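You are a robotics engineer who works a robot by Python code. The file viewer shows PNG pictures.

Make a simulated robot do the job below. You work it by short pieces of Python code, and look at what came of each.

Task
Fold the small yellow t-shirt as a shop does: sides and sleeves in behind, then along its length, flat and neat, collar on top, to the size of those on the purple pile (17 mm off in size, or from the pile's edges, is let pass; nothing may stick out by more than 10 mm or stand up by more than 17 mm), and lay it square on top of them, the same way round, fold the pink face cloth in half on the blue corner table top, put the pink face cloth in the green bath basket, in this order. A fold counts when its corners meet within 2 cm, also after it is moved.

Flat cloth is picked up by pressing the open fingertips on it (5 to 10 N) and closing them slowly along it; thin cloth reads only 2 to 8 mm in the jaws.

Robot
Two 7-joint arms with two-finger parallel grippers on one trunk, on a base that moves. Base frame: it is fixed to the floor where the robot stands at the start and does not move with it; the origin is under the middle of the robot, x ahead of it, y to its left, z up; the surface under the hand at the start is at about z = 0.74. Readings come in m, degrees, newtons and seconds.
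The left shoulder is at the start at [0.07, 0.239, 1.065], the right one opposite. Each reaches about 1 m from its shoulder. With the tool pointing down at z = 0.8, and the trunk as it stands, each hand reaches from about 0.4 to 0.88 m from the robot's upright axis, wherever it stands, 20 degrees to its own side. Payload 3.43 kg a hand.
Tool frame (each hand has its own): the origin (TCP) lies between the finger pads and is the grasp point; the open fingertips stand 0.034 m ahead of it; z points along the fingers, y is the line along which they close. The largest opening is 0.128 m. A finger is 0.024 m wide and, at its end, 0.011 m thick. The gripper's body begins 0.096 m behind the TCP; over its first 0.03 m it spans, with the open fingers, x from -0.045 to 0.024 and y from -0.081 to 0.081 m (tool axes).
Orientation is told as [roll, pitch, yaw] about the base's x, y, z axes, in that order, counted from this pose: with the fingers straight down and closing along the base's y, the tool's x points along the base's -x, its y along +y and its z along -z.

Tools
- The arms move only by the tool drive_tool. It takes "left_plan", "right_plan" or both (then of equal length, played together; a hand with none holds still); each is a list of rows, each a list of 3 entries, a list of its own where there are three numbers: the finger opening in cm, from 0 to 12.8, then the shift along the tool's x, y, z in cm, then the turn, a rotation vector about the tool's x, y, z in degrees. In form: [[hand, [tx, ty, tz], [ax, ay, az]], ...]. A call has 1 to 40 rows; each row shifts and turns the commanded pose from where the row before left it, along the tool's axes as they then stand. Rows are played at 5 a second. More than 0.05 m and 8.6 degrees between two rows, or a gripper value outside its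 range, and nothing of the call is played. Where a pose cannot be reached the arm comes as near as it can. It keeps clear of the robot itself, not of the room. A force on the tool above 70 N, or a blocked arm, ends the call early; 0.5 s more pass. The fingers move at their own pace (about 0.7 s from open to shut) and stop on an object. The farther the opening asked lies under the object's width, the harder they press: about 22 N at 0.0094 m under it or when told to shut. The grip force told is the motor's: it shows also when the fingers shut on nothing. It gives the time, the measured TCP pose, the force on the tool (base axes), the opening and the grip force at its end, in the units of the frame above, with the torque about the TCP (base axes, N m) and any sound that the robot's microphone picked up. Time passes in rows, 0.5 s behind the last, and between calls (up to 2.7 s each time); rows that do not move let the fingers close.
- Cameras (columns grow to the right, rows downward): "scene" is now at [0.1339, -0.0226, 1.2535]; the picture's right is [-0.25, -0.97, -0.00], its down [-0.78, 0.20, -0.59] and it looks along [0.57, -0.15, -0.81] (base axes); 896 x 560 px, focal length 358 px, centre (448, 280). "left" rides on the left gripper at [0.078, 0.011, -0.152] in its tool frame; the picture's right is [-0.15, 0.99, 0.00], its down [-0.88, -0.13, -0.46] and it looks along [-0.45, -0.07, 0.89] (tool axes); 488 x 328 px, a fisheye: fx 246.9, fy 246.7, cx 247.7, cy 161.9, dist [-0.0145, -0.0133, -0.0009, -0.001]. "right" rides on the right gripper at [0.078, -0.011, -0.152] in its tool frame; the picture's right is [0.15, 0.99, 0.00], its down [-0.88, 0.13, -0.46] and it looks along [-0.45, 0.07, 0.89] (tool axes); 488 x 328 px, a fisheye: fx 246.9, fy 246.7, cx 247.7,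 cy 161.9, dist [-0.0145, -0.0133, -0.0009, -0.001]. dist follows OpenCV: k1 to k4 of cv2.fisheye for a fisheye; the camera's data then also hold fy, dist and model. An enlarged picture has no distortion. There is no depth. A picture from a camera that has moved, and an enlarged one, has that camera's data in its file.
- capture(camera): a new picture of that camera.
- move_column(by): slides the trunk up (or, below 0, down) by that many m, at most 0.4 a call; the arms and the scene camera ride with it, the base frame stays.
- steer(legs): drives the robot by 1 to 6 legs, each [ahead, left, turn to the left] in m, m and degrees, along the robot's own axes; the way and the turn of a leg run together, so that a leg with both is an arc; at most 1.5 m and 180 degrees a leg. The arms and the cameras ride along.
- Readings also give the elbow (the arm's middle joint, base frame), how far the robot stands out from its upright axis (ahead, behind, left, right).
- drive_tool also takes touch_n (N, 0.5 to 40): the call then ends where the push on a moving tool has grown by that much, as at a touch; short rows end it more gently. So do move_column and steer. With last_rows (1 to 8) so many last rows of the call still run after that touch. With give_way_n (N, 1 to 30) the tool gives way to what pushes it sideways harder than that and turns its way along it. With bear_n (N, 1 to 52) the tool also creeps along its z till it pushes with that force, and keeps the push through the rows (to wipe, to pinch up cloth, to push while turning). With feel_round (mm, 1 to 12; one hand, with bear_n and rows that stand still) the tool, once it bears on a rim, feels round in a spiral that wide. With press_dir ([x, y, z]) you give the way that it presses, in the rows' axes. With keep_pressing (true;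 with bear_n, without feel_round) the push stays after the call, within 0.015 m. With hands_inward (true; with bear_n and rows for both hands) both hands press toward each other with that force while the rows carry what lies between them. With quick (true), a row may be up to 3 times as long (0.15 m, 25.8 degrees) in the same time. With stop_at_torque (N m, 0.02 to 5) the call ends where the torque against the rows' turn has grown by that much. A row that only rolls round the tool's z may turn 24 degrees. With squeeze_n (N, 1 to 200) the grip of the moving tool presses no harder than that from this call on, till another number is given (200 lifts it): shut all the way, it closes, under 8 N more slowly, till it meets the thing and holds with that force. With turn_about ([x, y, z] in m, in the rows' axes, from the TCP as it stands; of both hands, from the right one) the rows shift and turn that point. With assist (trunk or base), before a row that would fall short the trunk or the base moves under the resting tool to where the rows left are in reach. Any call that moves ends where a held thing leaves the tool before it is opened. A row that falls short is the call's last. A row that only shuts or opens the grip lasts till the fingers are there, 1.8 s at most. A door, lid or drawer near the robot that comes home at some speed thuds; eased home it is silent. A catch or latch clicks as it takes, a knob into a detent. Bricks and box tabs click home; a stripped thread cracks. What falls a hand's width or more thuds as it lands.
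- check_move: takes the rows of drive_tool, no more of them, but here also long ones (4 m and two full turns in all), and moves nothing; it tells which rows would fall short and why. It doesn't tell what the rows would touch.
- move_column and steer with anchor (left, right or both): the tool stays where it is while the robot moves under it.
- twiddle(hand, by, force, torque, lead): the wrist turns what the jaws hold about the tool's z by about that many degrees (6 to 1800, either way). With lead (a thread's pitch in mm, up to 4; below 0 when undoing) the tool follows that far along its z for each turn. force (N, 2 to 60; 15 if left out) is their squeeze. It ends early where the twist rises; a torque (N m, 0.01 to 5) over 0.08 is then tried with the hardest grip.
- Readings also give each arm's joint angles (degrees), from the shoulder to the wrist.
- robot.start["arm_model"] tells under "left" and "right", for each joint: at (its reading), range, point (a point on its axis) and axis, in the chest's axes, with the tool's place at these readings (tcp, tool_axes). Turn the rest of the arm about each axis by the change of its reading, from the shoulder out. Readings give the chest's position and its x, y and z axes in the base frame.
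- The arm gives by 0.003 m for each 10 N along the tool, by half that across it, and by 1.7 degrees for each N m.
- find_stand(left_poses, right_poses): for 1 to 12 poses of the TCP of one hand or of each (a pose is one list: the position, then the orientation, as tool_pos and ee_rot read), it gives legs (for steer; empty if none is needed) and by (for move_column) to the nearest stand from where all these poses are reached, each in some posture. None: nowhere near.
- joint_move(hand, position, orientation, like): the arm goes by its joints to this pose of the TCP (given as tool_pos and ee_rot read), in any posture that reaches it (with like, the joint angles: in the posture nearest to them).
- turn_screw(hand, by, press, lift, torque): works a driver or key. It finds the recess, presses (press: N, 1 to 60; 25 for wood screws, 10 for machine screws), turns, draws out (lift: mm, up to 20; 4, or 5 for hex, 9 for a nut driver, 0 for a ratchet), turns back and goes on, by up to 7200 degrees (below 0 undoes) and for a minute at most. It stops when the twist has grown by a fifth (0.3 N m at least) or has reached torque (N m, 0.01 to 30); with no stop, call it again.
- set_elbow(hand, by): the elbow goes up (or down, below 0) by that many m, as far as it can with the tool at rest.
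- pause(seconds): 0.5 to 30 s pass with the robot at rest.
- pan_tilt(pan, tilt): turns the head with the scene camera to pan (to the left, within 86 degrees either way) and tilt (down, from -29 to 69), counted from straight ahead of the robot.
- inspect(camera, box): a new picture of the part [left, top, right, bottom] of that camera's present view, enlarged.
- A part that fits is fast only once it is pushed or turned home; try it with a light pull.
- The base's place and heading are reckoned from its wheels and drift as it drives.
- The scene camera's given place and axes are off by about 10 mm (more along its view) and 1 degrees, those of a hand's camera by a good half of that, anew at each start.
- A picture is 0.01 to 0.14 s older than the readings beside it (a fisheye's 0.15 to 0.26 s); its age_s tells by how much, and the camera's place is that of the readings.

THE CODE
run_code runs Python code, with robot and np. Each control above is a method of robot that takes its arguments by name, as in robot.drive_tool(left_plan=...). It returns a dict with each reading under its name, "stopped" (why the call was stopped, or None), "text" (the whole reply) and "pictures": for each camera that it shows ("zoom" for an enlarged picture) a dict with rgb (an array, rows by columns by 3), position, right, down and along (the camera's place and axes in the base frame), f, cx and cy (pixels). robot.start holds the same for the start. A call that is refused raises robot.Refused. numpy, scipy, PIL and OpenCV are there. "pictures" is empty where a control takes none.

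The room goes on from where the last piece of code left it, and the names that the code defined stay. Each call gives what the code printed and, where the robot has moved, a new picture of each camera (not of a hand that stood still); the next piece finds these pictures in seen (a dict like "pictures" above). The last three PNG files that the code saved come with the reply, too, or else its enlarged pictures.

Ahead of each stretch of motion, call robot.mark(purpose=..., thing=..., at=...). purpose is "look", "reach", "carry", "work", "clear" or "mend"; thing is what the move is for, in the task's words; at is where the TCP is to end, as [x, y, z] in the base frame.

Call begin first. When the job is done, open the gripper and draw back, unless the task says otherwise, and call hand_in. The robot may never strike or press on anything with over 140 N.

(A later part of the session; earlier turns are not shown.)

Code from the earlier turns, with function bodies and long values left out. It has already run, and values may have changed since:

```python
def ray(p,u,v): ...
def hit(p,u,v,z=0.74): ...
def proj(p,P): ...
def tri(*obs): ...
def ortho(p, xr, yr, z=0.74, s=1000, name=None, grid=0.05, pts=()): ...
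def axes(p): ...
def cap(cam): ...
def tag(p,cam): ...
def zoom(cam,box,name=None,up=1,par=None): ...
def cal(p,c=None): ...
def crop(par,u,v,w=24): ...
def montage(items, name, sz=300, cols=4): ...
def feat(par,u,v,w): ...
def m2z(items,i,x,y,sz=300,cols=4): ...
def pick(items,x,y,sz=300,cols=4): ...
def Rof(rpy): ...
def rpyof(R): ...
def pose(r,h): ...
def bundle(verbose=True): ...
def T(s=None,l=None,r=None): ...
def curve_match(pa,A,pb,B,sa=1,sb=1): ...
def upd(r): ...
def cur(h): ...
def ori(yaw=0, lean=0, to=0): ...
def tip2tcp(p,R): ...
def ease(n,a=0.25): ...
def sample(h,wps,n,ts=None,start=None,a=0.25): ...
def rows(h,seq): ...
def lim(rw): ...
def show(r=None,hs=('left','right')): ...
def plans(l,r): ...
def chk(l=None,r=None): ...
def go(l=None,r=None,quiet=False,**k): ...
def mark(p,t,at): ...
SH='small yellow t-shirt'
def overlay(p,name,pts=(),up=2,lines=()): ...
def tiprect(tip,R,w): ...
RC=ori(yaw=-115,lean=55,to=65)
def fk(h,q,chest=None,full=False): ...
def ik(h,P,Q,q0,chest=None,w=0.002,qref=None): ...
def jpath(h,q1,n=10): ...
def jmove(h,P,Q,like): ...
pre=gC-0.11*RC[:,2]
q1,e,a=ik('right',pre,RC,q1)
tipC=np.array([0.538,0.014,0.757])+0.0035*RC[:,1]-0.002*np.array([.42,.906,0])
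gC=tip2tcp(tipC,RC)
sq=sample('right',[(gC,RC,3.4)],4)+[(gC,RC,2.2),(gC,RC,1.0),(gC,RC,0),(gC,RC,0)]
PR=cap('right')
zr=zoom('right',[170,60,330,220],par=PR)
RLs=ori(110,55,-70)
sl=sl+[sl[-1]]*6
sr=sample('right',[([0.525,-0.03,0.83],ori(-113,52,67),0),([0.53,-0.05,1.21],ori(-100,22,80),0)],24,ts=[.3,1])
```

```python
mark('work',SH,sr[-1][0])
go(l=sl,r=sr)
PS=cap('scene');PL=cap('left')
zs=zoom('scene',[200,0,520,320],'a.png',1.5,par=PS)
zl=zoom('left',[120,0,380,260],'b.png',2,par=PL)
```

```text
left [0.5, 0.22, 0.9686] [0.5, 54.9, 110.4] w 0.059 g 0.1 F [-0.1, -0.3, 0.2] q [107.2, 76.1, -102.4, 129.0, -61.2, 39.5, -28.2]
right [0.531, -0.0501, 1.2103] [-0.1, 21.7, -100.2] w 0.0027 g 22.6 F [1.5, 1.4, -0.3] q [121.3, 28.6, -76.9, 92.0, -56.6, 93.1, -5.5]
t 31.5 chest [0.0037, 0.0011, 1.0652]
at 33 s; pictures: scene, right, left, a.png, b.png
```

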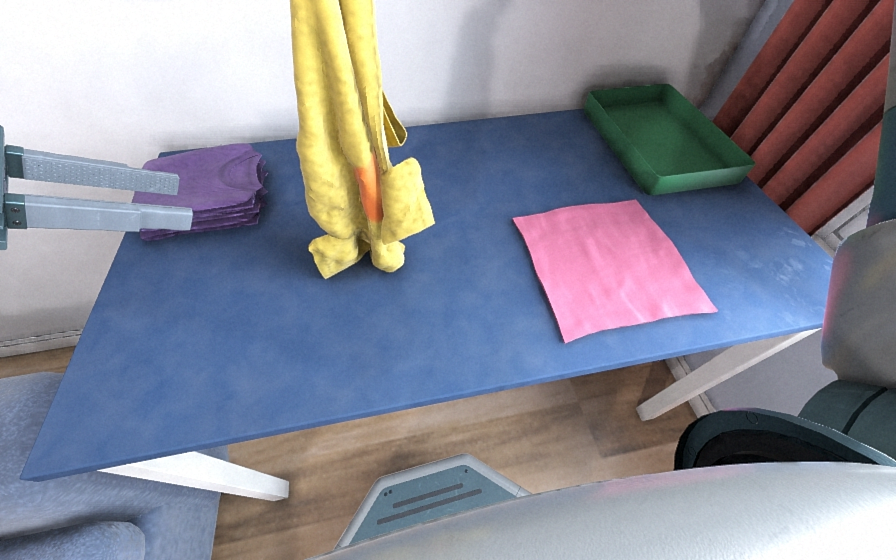

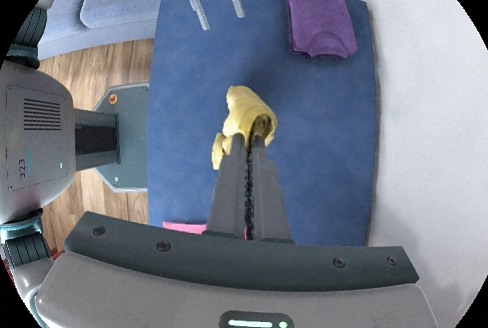

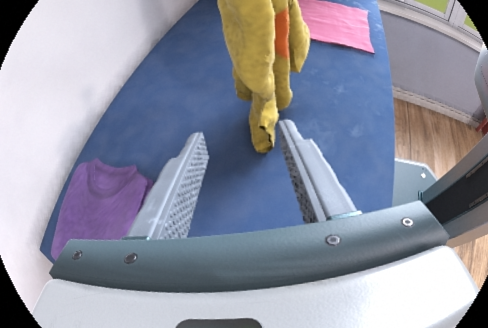

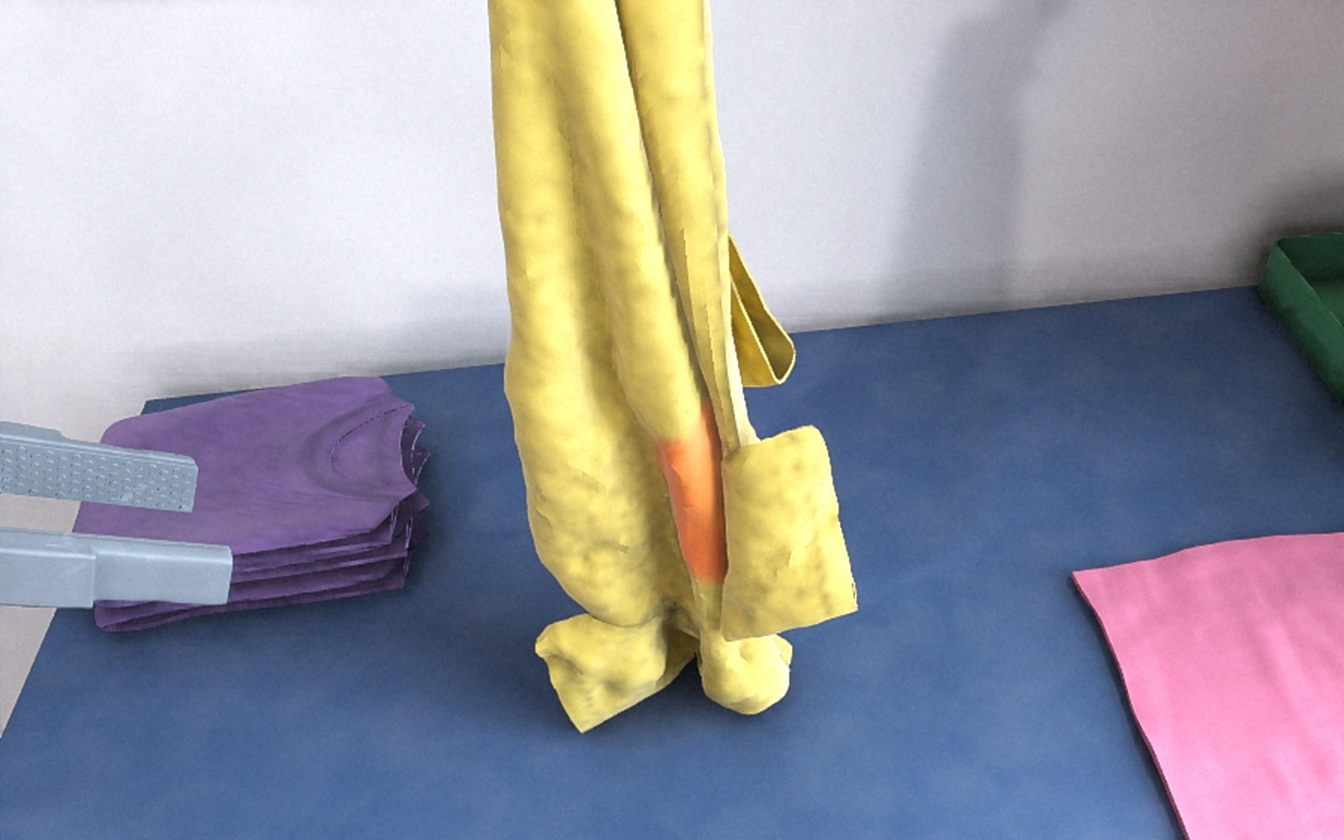

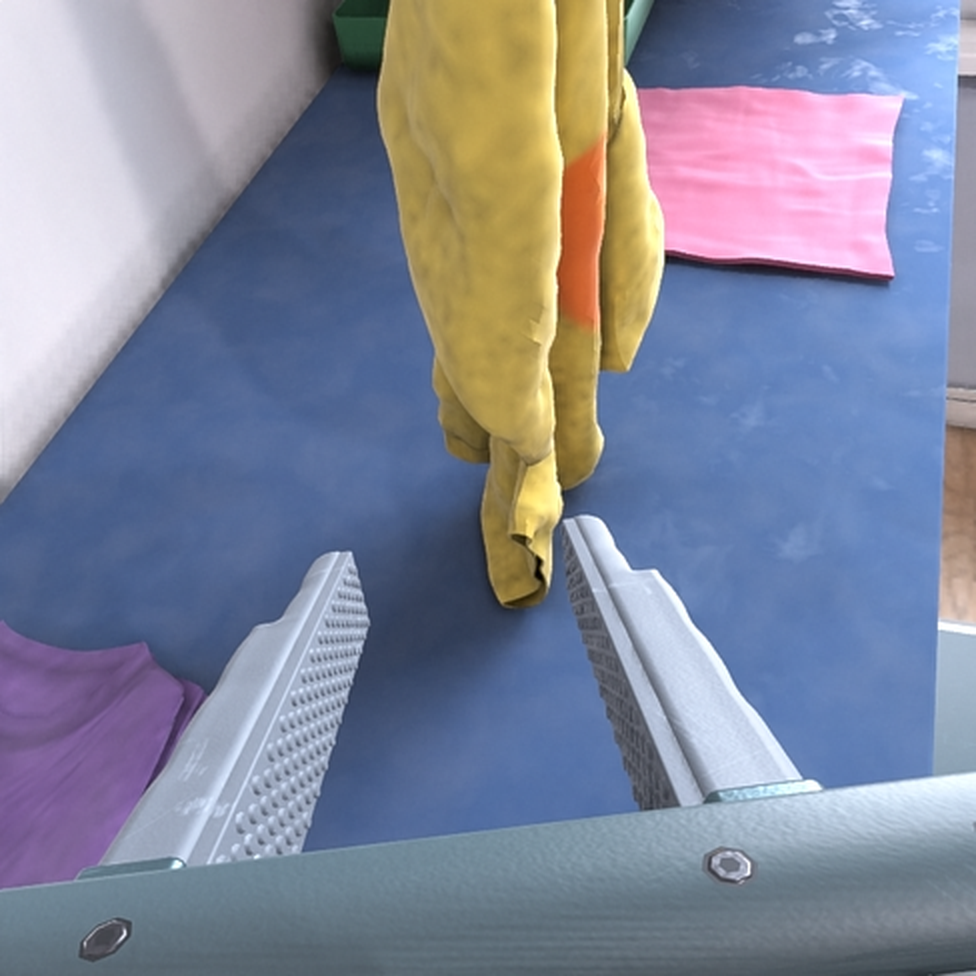

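```python
PR=cap('right')
zr=zoom('right',[195,70,305,180],'b.png',2,par=PR)
zs=zoom('scene',[355,70,435,170],'a.png',1,par=PS)
o,d=ray(cal(zs),*(proj(zs,hit(PS,400,146))))
for x in (0.52,0.55,0.58,0.61): print(o+d*(x-o[0])/d[0])
for z,ln in((1.26,0),(1.28,0),(1.28,10)):
    sr=sample('right',[([0.53,-0.05,z],ori(40,ln,60),0)],22);chk(r=sr)
```

```text
[ 0.52   -0.0628  0.972 ]
[ 0.55   -0.0662  0.9515]
[ 0.58   -0.0695  0.931 ]
[ 0.61   -0.0729  0.9104]
{'right_plan': (np.float64(0.28), np.float64(7.82))}
every row is in reach
{'right_plan': (np.float64(0.39), np.float64(7.82))}
every row is in reach
{'right_plan': (np.float64(0.39), np.float64(7.83))}
every row is in reach
at 33 s; pictures: scene, b.png, a.png
```

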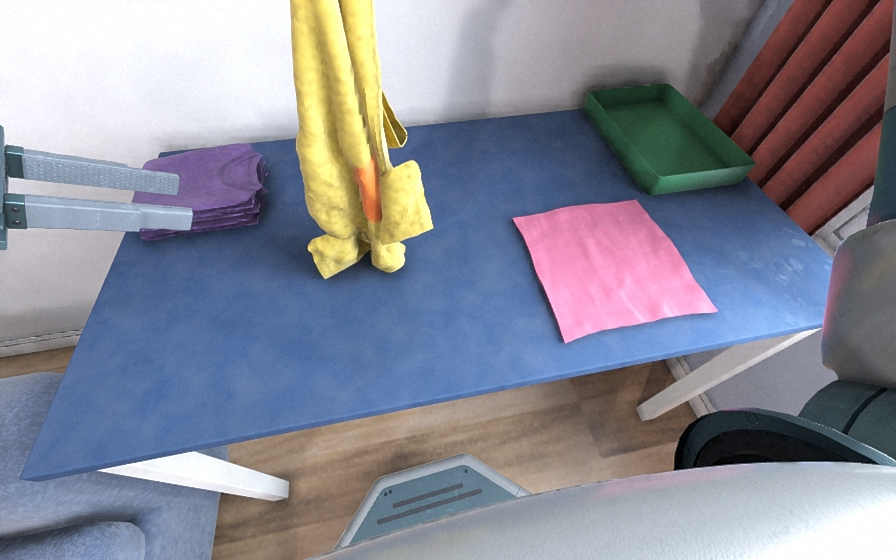

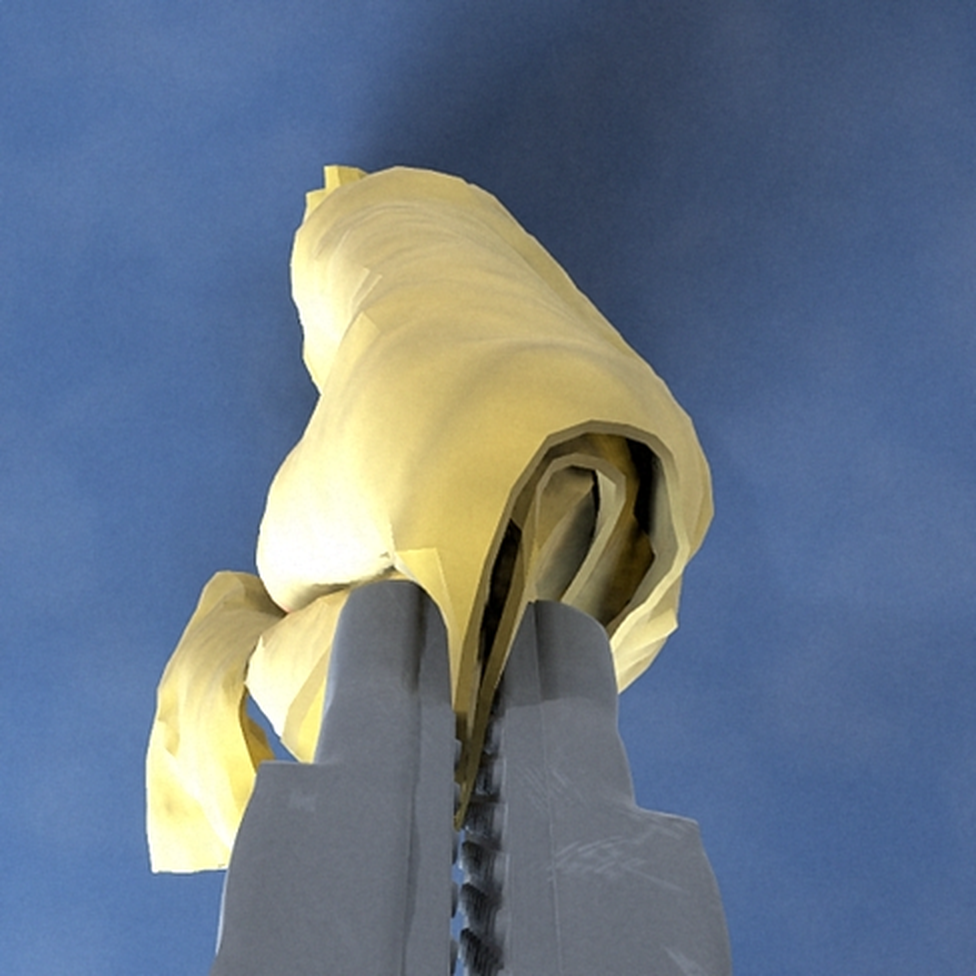

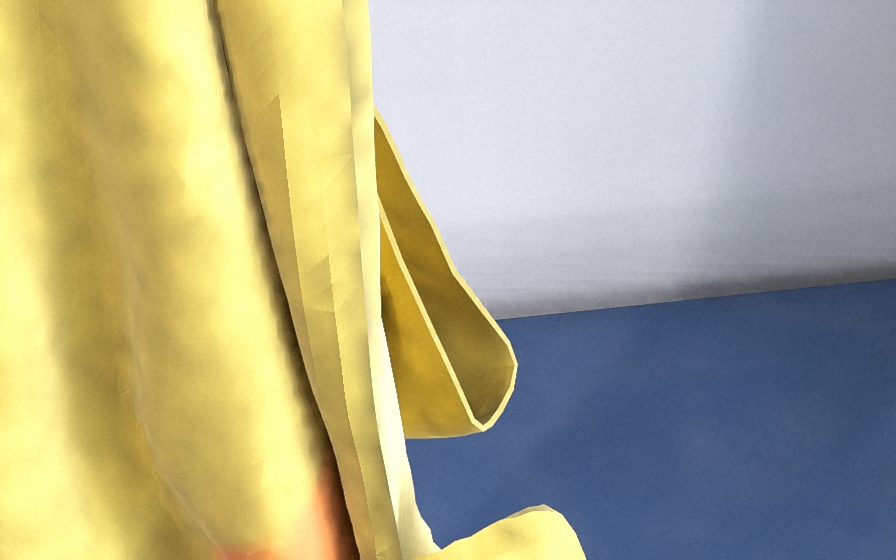

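```python
sr=sample('right',[([0.53,-0.045,1.255],ori(-50,12,90),0),([0.52,-0.04,1.27],ori(50,0,60),0)],24,ts=[.35,1])
chk(r=sr)
mark('work',SH,sr[-1][0])
go(r=sr)
PS=cap('scene');PL=cap('left');PR=cap('right')
zs=zoom('scene',[220,0,540,300],'a.png',1.5,par=PS)
zl=zoom('left',[150,0,350,200],'b.png',2,par=PL)
zr=zoom('right',[185,60,315,190],'c.png',2,par=PR)
```

```text
{'right_plan': (np.float64(0.72), np.float64(7.86))}
every row is in reach
right [0.52, -0.0411, 1.2693] [0.2, -0.4, 49.9] w 0.0027 g 21.7 F [-0.5, 0.2, -1.1] q [132.6, 14.4, -85.8, 72.9, -52.3, 113.3, -161.6]
t 38.0 chest [0.0037, 0.0016, 1.0646]
at 38 s; pictures: scene, right, a.png, b.png, c.png
```

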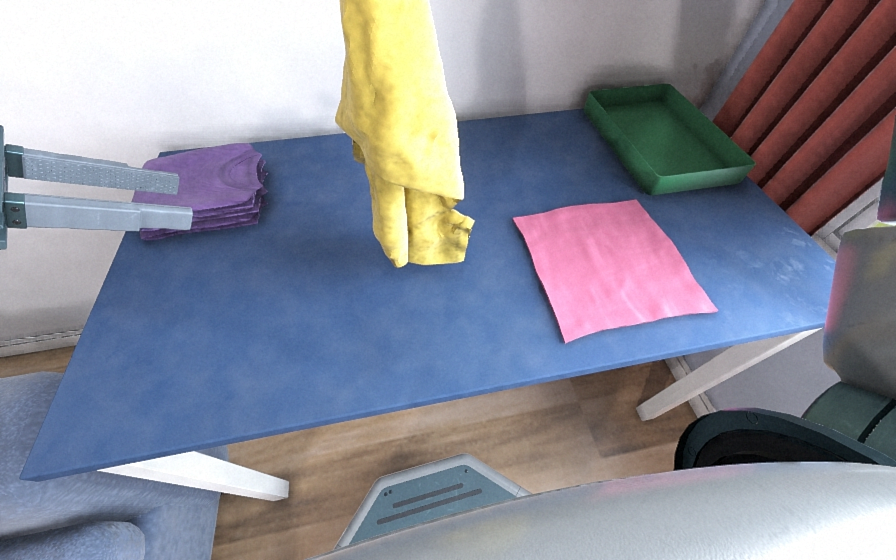

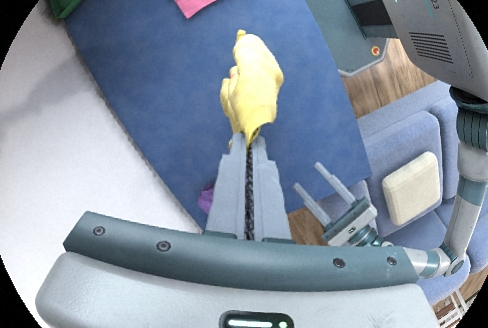

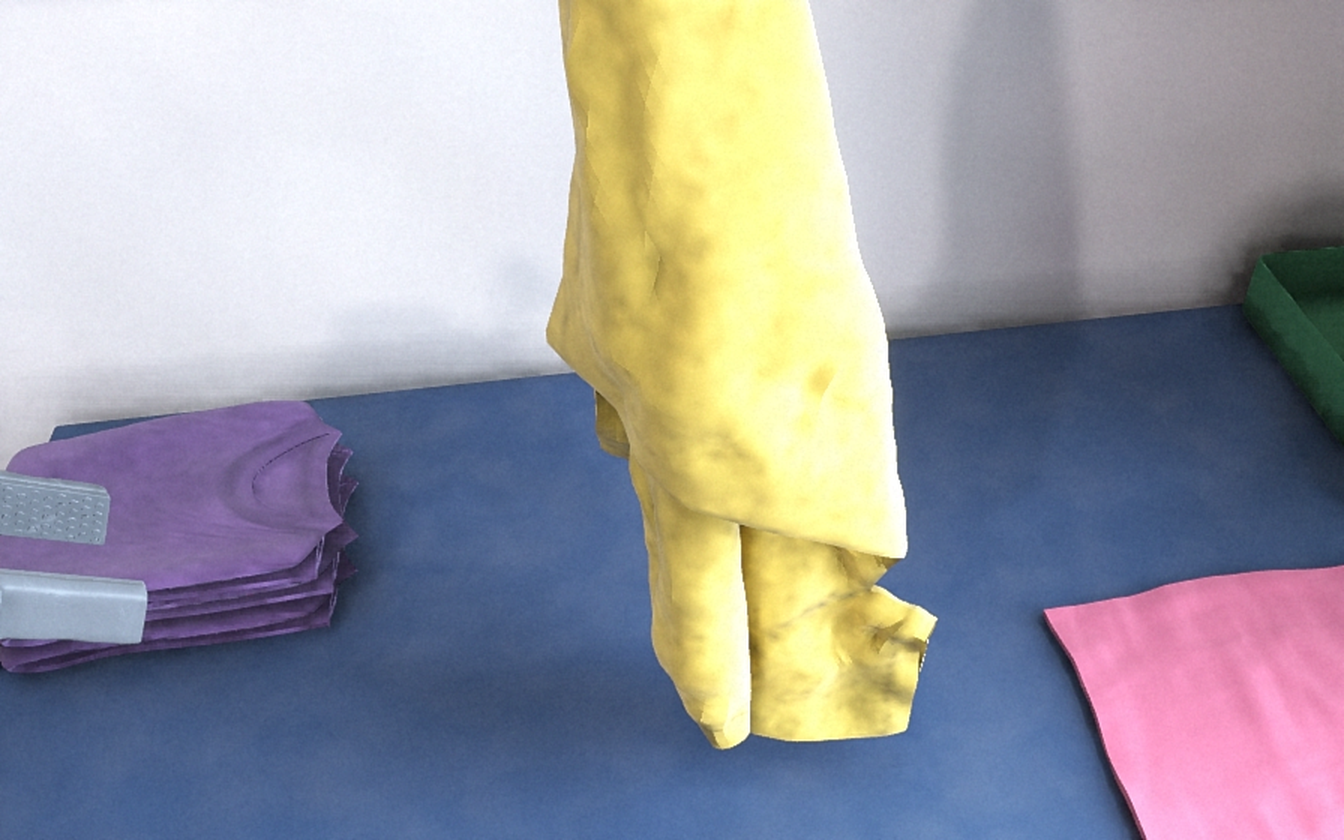

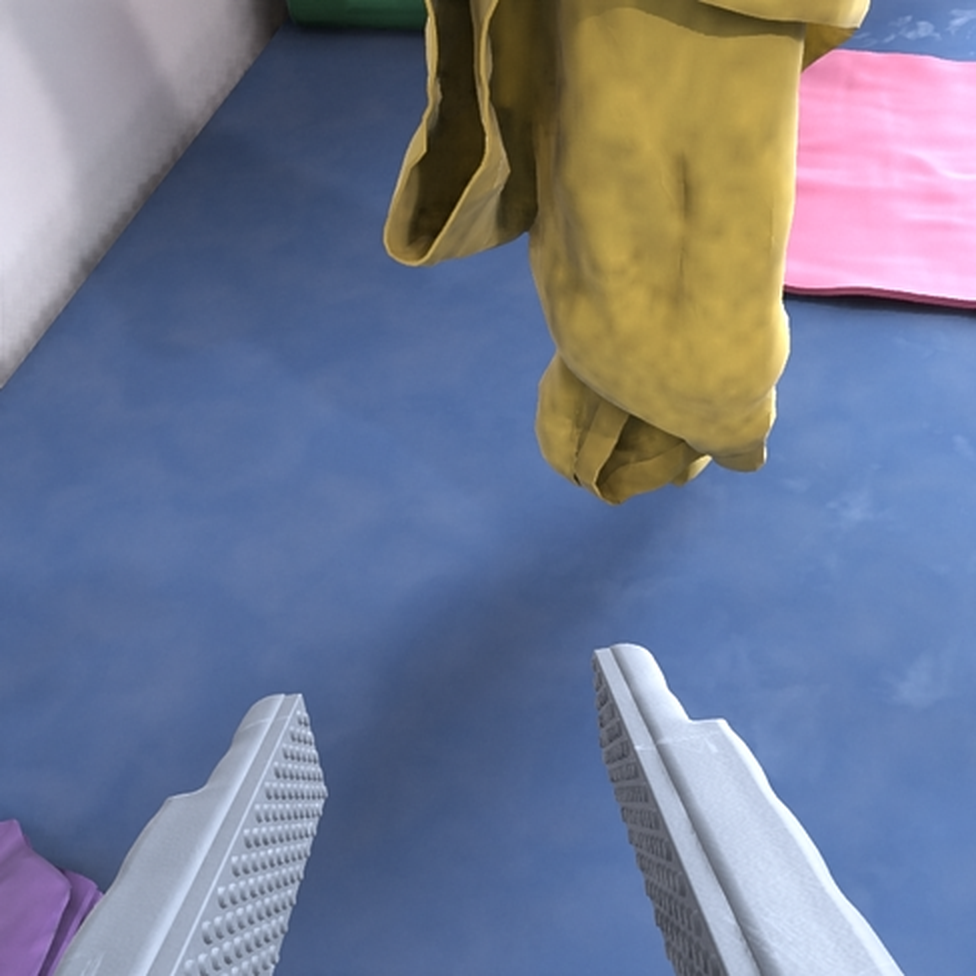

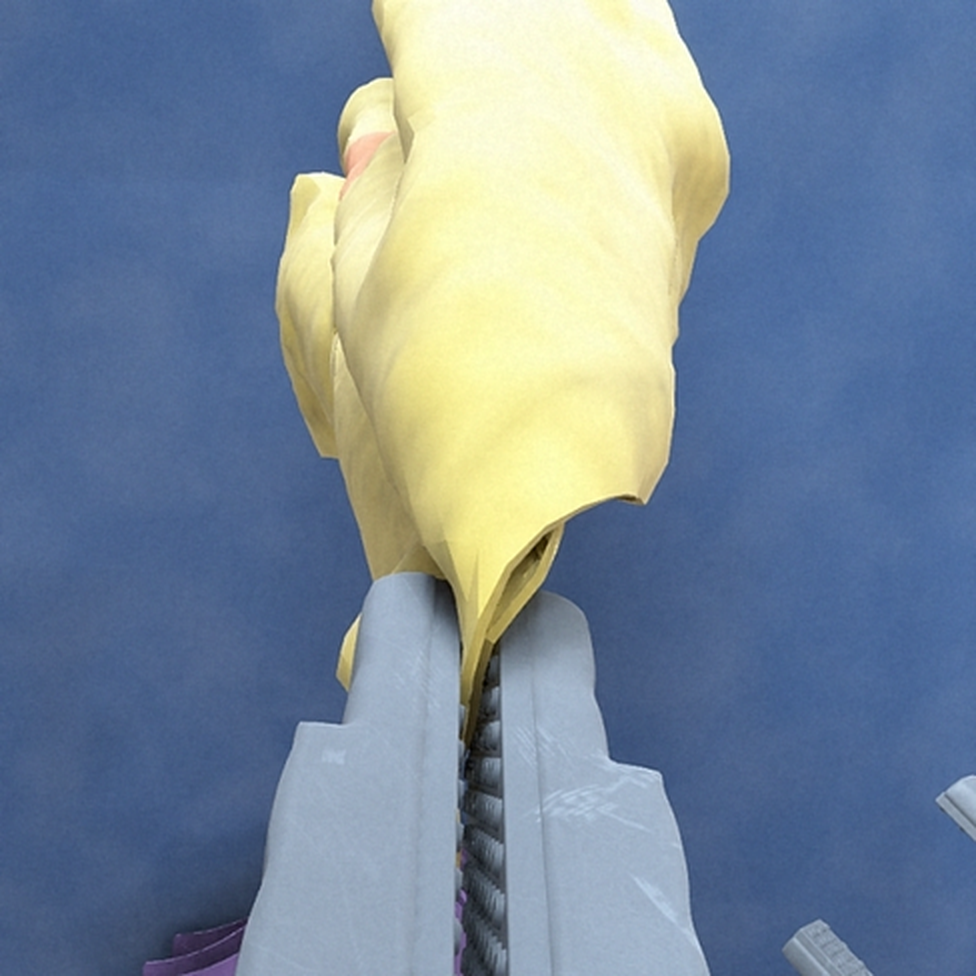

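```python
o,d=ray(cal(zs),547/1.5,342/1.5)
for z in (1.0,0.985,0.97): print(o+d*(z-o[2])/d[2])
RD_=ori(90,70,-90)
sl=sample('left',[([0.52,0.13,1.025],RD_,6)],7)
chk(l=sl)
mark('reach',SH,[0.52,0.03,1.0])
go(l=sl)
PS=cap('scene');PL=cap('left');PR=cap('right')
zs=zoom('scene',[290,40,450,190],'a.png',1.5,par=PS)
zl=zoom('left',[150,0,350,200],'b.png',2,par=PL)
```

```text
[0.5422 0.0069 1.    ]
[0.5681 0.0085 0.985 ]
[0.5941 0.0101 0.97  ]
{'left_plan': (np.float64(1.89), np.float64(4.35))}
every row is in reach
left [0.5195, 0.1305, 1.0262] [-0.2, 70.1, 90.0] w 0.059 g 0.1 F [-0.7, 0.6, -1.2] q [95.7, 62.9, -89.8, 117.3, -30.8, 41.7, -60.1]
t 39.9 chest [0.004, 0.0013, 1.0635]
at 40 s; pictures: scene, left, a.png, b.png
```

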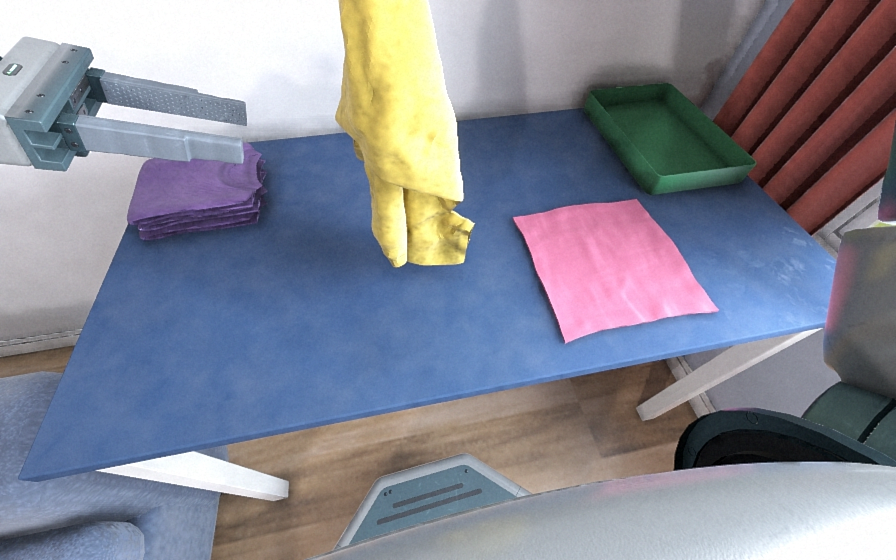

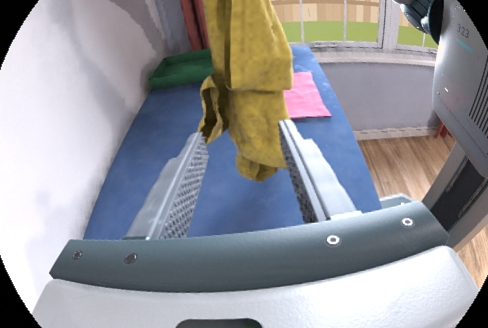

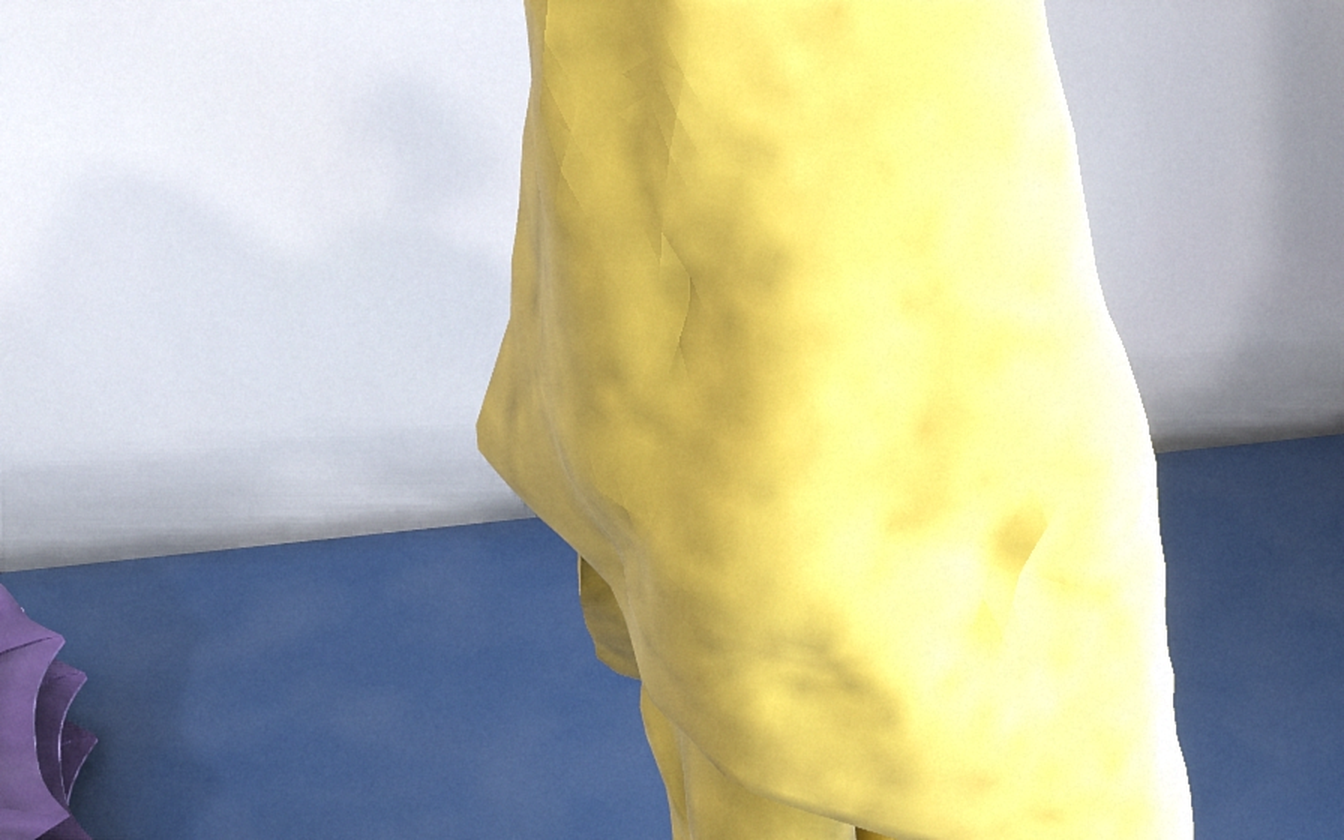

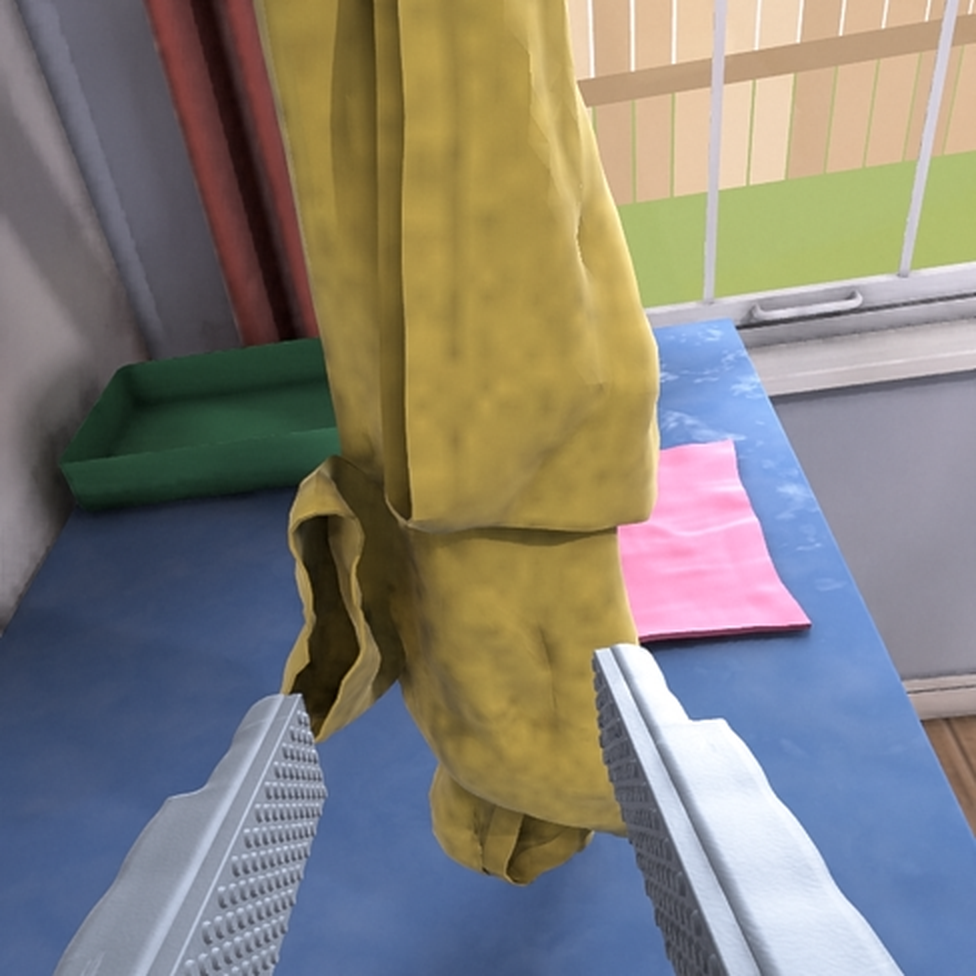

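```python
cs,cl=cal(zs),cal(zl)
print('D',T(s=(480,447),l=(408,527)))
print('near edge')
curve_match(cs,[(478,425),(495,370),(511,320),(513,260),(525,130)],cl,[(412,520),(408,440),(402,330),(404,150),(400,0)],1.5,2)
print('seam')
curve_match(cs,[(520,500),(570,550),(610,590),(640,680)],cl,[(408,527),(450,532),(520,525),(600,530),(650,518)],1.5,2)
print('bump',T(s=(690,280),l=(580,205)), T(s=(662,235),l=(550,160)),T(s=(680,345),l=(580,270)))
zl2=zoom('left',[205,50,275,120],'b.png',2,par=PL)
zr=zoom('right',[200,20,300,120],'c.png',2,par=PR)
overlay(zr,'c.png',pts=[T(s=(480,447),l=(408,527))[0]])
```

```text
D (array([0.5305, 0.0049, 1.0086]), [0.0003, 0.0003])
near edge
(478, 425) (array([0.5287, 0.0042, 1.0138]), [0.0, 0.0]) [411.4483 508.9655]
(495, 370) (array([ 0.5271, -0.0018,  1.0253]), [0.0001, 0.0001]) [408.9655 459.3103]
(511, 320) (array([ 0.5259, -0.007 ,  1.0348]), [0.0001, 0.0001]) [406.7586 417.2414]
(513, 260) (array([ 0.5243, -0.0099,  1.0465]), [0.0001, 0.0001]) [404.069 367.931]
(525, 130) (array([ 0.5196, -0.0172,  1.0704]), [0.0002, 0.0002]) [402.8276 255.5172]
seam
(520, 500) (array([ 0.5199, -0.0006,  1.0023]), [0.0, 0.0]) [448.5517 531.8276]
(570, 550) (array([ 0.5089, -0.0083,  0.9969]), [0.0001, 0.0001]) [486.2069 528.3793]
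(610, 590) (array([ 0.5001, -0.0145,  0.9927]), [0.0001, 0.0001]) [515.1724 525.4828]
(640, 680) (array([ 0.4783, -0.0166,  0.9864]), [0.0, 0.0]) [586.2069 529.1379]
bump (array([ 0.4716, -0.0389,  1.0672]), [0.0016, 0.0016]) (array([ 0.4774, -0.0366,  1.0758]), [0.0051, 0.0051]) (array([ 0.4736, -0.0353,  1.0541]), [0.0002, 0.0002])
at 40 s; pictures: b.png, c.png
```

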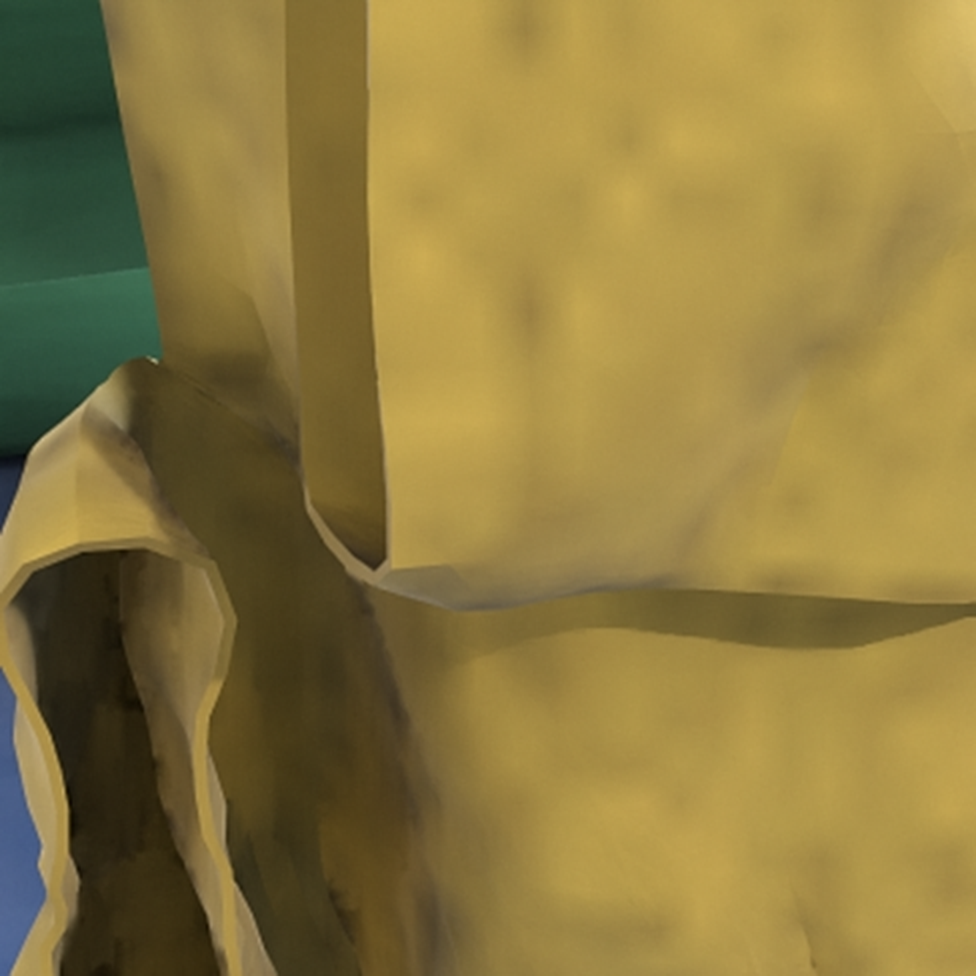

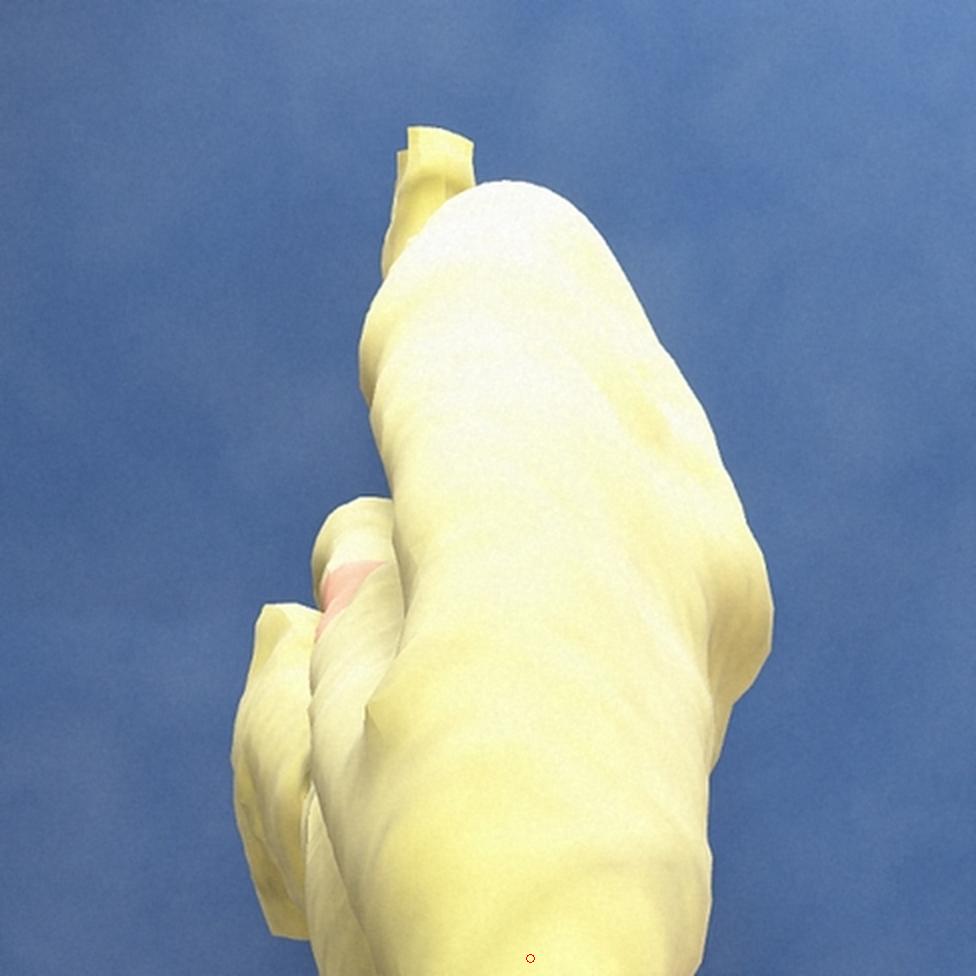

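```python
D=np.array([0.5305,0.0049,1.0086]);nD=np.array([-.59,.79,.17])
RDg=ori(50,70,-130)
tipD=D+0.022*np.array([-.77,-.49,-.41])+0.011*RDg[:,0]-0.004*nD
gD=tip2tcp(tipD,RDg);print(tipD,gD)
sl=sample('left',[(gD-0.075*RDg[:,2],ori(58,70,-122),4),(gD-0.04*RDg[:,2],RDg,3.4)],9,ts=[.7,1])
chk(l=sl+sample('left',[(gD,RDg)],3,start=sl[-1]))
mark('reach',SH,gD)
go(l=sl)
PL=cap('left');zl=zoom('left',[180,50,320,190],par=PL);overlay(zl,'a.png',pts=[D],lines=tiprect(tipD,RDg,0.034))
```

```text
[ 0.5135 -0.0119  1.0092] [0.534  0.0126 1.0209]
{'left_plan': (np.float64(2.12), np.float64(6.24))}
every row is in reach
left [0.5578, 0.0402, 1.0342] [-1.3, 70.1, 48.4] w 0.0348 g 0.1 F [-0.9, 1.7, -2.6] q [92.5, 31.9, -85.5, 80.4, -19.9, 84.3, -82.0]
t 42.3 chest [0.0048, 0.0006, 1.0626]
at 42 s; pictures: scene, left, a.png
```

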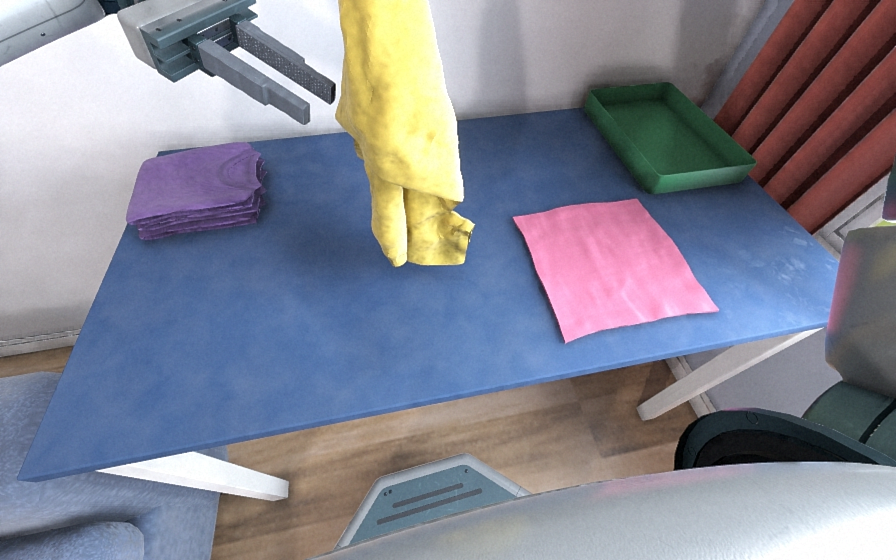

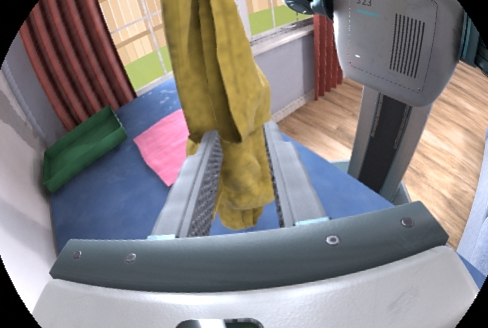

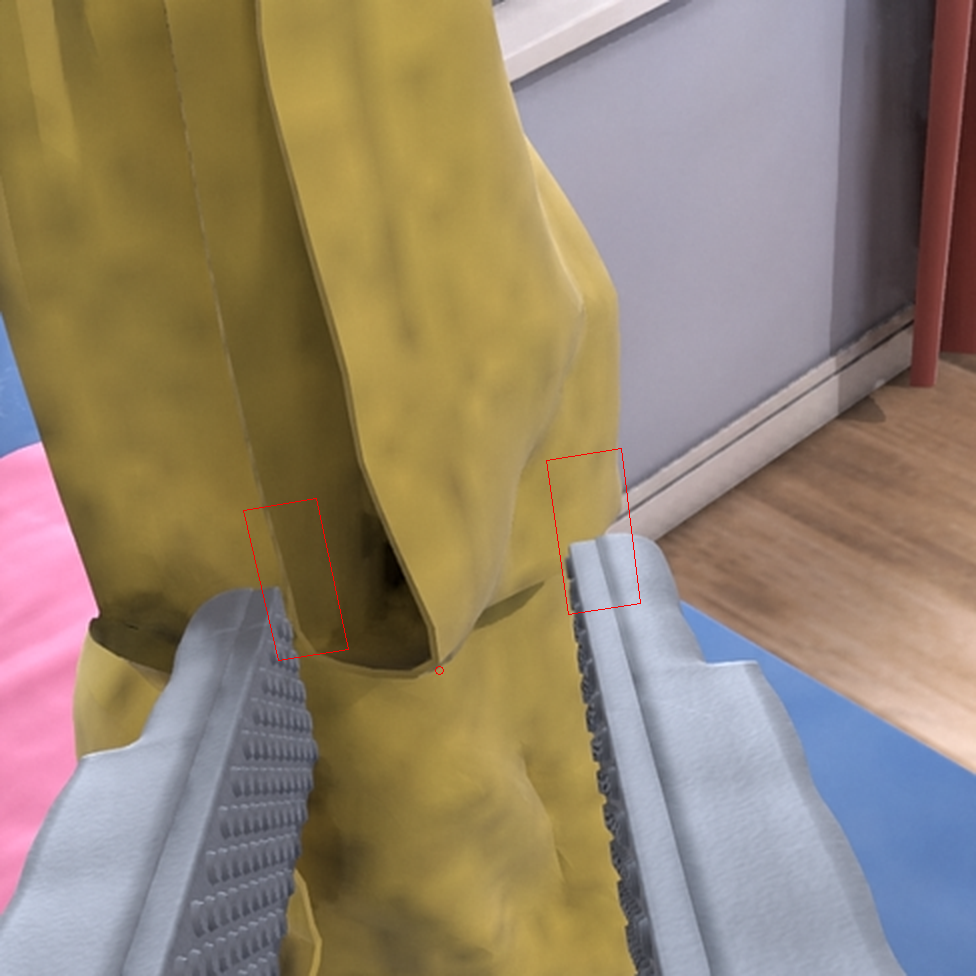

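```python
import builtins
A_=cal(zl2);B_=cal(zl)
out=[]
Bc=np.array([(420,672),(360,668),(310,650),(285,580),(262,490),(215,290),(165,0)],float);Bd=np.concatenate([np.linspace(Bc[i],Bc[i+1],30) for i in range(len(Bc)-1)])
for a in [(345,555),(307,500),(300,430),(293,250),(287,20)]:
    best=min((tri((A_,a[0]/2,a[1]/2),(B_,b[0]/2,b[1]/2)) for b in Bd),key=lambda t:t[1][0]);print(best,'in tool at goal',RDg.T@(best[0]-tipD))
print('D',RDg.T@(D-tipD))
```

```text
(array([ 0.5347, -0.0117,  1.0036]), [0.0, 0.0]) in tool at goal [-0.01   -0.0161 -0.011 ]
(array([ 0.5376, -0.0165,  1.0072]), [0.0, 0.0]) in tool at goal [-0.006  -0.0214 -0.0105]
(array([ 0.537 , -0.018 ,  1.0132]), [0.0001, 0.0001]) in tool at goal [ 0.0001 -0.0219 -0.0111]
(array([ 0.5344, -0.0222,  1.0281]), [0.0001, 0.0001]) in tool at goal [ 0.0158 -0.0226 -0.0117]
(array([ 0.5311, -0.0259,  1.046 ]), [0.0001, 0.0001]) in tool at goal [ 0.0343 -0.0225 -0.0132]
D [-0.0087 -0.0022 -0.0222]
at 42 s; pictures: none, as the robot has not moved
```

```python
tipD2=tipD+RDg@np.array([0,-0.009,0.004]);gD=tip2tcp(tipD2,RDg)
gD2=gD+RDg@np.array([0,0.003,0])
sl=sample('left',[(gD-0.028*RDg[:,2],RDg,4.3),(gD,RDg,4.3)],5,ts=[.4,1])+[(gD+RDg@[0,.001,0],RDg,2.8),(gD+RDg@[0,.002,0],RDg,1.3),(gD2,RDg,0),(gD2,RDg,0)]
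go(l=sl)
PL=cap('left');zl=zoom('left',[170,40,330,200],par=PL);overlay(zl,'a.png')
zoom('scene',[290,40,450,190],'b.png');
```

```text
left [0.5367, 0.0056, 1.019] [1.2, 70.0, 51.2] w 0.0027 g 22.3 F [-1.2, 1.6, -2.5] q [91.1, 30.7, -85.5, 85.5, -21.4, 78.0, -79.7]
t 45.4 chest [0.0048, 0.0005, 1.0626]
at 46 s; pictures: scene, left, a.png, b.png
```

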